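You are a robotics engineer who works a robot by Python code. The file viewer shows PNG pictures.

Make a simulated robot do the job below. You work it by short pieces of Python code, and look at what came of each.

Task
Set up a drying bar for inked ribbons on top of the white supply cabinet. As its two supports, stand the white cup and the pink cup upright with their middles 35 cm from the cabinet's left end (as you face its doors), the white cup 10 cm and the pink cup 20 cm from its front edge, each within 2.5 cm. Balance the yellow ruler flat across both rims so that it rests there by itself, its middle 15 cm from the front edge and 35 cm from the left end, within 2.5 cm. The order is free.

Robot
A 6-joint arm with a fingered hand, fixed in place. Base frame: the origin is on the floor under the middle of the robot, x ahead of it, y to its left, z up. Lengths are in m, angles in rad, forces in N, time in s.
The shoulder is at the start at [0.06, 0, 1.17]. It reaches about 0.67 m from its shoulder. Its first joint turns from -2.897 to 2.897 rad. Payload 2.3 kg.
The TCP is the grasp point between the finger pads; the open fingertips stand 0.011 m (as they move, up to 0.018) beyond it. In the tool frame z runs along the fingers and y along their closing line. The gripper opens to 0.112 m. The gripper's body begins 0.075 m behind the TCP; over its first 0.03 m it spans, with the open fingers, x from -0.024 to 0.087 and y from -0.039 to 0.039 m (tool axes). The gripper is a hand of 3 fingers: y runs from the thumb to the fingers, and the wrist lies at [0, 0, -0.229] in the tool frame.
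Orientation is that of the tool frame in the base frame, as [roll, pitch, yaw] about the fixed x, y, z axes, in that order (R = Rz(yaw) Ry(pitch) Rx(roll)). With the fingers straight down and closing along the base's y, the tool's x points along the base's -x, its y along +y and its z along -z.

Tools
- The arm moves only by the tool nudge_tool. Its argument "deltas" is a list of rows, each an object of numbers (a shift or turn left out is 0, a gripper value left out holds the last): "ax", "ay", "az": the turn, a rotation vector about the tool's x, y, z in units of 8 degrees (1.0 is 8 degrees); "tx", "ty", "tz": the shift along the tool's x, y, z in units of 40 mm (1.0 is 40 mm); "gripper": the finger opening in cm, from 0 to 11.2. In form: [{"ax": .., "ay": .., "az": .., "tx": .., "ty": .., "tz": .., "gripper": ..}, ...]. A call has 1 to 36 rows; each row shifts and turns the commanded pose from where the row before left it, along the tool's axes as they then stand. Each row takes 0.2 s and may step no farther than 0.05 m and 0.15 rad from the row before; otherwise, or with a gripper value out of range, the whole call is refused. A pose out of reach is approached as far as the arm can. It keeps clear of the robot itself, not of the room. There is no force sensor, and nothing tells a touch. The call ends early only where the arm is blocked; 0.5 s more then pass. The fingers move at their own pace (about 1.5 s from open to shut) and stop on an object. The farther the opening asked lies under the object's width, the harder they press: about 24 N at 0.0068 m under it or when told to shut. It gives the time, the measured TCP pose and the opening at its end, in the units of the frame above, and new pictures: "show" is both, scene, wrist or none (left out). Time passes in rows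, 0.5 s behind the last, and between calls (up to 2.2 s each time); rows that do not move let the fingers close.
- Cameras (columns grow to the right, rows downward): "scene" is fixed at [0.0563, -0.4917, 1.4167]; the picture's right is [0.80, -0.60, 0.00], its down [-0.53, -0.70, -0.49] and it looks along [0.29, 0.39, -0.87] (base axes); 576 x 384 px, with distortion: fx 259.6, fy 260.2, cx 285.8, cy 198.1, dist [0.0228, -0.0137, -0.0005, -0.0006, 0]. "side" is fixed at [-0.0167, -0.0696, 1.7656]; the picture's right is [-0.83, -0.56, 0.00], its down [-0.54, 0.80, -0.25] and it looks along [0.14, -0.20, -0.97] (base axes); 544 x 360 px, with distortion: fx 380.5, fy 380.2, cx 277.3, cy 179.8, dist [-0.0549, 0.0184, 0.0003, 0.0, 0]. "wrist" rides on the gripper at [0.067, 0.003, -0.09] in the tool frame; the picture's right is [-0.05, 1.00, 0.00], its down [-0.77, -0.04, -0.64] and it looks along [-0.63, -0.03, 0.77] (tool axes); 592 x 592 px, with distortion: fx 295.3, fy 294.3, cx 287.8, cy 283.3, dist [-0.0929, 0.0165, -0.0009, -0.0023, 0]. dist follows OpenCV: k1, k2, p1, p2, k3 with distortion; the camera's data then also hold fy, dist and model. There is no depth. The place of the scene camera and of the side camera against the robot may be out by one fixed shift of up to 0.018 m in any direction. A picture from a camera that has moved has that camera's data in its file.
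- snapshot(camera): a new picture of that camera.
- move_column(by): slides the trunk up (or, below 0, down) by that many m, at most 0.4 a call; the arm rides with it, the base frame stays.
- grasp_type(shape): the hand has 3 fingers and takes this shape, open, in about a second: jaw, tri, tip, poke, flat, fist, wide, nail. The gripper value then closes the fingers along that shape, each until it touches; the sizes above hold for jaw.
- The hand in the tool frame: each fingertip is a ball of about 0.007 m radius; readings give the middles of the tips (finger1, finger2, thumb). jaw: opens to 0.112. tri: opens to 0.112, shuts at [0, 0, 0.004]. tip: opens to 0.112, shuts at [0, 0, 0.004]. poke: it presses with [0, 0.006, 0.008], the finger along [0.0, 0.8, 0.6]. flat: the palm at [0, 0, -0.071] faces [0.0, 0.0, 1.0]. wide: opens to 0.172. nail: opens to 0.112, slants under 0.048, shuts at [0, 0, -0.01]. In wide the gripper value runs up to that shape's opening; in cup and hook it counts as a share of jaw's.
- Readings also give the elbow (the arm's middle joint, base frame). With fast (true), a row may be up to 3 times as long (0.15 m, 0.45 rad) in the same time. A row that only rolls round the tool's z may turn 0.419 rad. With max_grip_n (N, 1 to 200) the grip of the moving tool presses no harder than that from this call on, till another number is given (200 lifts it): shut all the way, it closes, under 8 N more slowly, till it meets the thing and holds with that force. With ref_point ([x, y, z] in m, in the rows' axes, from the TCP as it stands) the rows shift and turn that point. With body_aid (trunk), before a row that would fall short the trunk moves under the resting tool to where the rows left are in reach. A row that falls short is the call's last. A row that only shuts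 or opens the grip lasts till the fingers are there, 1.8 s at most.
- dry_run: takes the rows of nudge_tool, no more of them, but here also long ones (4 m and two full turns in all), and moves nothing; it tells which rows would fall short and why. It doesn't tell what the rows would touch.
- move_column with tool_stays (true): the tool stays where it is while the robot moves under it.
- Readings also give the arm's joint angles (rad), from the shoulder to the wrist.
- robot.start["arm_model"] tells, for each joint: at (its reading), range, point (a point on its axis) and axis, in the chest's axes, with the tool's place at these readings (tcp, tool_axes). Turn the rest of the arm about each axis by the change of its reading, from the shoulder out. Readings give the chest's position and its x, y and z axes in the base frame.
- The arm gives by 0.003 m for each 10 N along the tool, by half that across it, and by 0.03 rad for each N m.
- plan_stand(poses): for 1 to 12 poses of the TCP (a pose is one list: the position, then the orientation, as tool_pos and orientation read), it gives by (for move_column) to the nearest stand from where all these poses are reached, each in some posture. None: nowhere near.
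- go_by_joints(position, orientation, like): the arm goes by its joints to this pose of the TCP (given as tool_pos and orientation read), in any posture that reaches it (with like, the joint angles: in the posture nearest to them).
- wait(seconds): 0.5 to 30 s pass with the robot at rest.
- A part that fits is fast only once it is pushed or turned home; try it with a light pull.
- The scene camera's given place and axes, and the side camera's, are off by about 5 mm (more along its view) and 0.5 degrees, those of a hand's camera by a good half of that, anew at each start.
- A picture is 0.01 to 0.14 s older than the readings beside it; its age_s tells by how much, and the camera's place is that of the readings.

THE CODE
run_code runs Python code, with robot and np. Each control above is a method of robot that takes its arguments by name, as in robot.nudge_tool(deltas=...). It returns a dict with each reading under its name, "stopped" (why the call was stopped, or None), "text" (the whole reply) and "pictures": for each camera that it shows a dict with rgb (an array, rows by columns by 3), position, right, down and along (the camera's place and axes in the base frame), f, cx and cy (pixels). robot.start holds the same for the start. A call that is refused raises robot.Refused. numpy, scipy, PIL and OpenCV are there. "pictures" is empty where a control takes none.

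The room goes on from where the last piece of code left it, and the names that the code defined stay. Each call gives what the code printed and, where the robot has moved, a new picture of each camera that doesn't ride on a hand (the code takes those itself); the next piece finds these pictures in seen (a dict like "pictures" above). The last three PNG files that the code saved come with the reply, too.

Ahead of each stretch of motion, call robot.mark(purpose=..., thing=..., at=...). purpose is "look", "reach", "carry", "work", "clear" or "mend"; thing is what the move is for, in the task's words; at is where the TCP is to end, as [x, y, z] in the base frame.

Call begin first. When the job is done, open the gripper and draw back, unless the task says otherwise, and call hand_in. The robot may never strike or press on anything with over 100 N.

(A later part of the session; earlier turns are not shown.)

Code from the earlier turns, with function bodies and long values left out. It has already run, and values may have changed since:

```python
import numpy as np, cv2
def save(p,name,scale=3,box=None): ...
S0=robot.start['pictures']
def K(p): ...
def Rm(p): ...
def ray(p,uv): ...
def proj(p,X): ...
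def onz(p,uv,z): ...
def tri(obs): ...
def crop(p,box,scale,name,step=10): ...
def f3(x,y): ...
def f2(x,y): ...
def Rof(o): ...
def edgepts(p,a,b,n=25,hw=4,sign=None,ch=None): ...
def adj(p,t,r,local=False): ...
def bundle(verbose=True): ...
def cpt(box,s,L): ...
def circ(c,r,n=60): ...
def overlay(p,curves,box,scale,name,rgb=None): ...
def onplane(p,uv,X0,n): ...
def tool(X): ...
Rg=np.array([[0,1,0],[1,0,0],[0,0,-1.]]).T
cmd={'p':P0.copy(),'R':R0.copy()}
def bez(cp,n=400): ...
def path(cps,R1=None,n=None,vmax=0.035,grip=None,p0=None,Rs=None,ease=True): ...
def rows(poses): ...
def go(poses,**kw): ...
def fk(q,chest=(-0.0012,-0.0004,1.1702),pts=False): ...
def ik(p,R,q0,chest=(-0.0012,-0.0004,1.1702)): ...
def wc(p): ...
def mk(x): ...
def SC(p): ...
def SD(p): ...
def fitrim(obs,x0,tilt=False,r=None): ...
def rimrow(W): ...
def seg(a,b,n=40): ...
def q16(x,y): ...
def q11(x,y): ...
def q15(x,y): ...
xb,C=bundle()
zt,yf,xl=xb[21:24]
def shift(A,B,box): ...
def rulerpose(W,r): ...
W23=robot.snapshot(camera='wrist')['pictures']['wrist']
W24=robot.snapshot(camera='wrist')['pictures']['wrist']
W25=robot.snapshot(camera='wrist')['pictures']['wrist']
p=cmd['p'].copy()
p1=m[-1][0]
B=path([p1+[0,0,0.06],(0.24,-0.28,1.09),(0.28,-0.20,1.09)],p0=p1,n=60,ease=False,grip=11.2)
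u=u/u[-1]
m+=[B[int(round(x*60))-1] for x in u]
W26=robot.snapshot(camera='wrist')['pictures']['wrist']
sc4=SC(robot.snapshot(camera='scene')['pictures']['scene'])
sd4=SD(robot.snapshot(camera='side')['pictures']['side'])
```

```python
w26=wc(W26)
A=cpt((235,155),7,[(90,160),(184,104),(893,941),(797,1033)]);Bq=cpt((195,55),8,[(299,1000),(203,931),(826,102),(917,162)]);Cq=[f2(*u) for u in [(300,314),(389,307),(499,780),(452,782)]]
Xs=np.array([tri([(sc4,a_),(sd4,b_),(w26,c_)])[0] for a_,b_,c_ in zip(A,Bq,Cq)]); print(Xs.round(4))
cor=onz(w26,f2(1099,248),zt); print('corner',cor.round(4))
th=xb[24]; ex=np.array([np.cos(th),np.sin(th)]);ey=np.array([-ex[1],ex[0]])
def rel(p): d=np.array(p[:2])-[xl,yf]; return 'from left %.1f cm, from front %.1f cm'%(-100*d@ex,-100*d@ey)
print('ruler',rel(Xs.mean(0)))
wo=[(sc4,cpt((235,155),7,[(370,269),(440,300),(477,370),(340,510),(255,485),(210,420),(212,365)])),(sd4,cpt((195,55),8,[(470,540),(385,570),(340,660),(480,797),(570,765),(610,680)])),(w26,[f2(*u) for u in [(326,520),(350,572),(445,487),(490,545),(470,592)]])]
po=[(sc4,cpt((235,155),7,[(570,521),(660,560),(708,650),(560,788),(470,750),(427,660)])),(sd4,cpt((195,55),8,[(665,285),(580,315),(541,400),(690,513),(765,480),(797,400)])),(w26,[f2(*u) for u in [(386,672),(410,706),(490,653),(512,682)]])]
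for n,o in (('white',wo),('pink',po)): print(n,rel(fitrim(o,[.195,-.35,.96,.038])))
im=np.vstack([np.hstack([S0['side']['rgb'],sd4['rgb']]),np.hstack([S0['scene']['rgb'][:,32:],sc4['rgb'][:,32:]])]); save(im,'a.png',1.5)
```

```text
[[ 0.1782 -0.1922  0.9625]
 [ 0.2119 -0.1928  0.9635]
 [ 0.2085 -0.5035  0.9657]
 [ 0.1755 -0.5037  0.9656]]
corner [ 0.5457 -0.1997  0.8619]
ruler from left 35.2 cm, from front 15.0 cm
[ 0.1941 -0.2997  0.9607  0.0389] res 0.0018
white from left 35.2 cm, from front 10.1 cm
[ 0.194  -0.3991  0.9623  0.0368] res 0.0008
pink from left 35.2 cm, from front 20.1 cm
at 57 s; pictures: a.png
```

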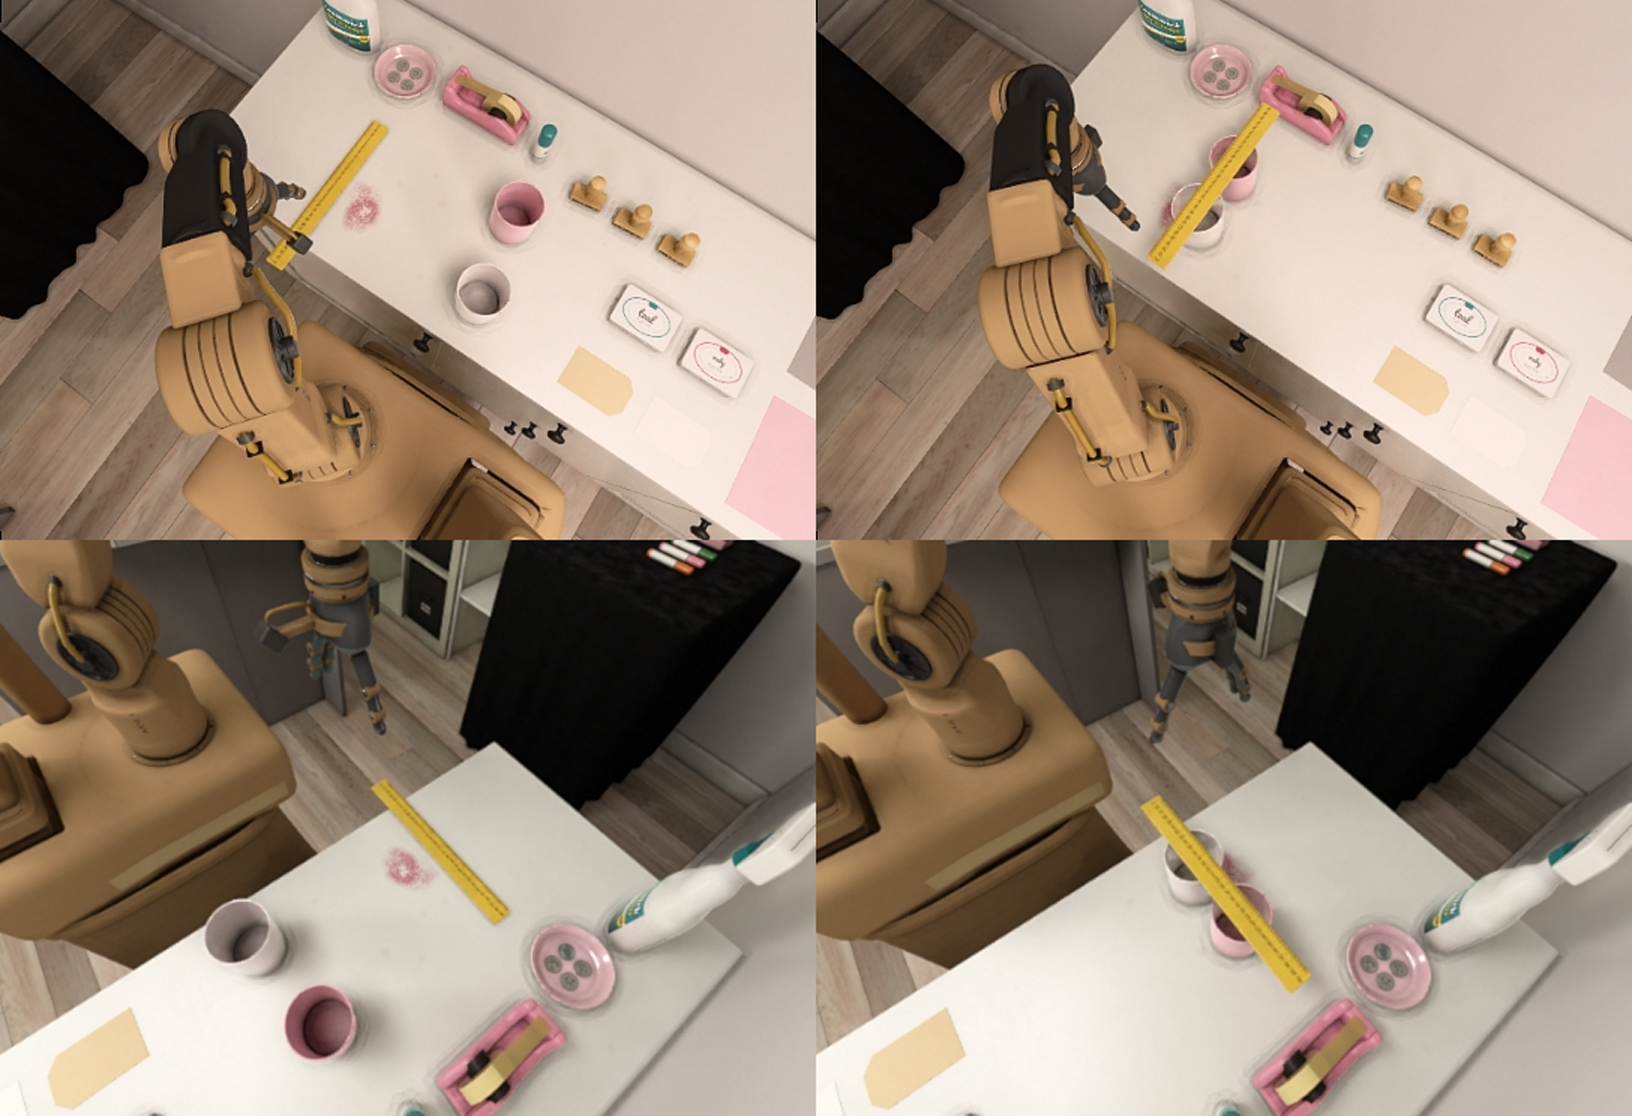

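Request:
hand_in()

```text
Handed in.
```

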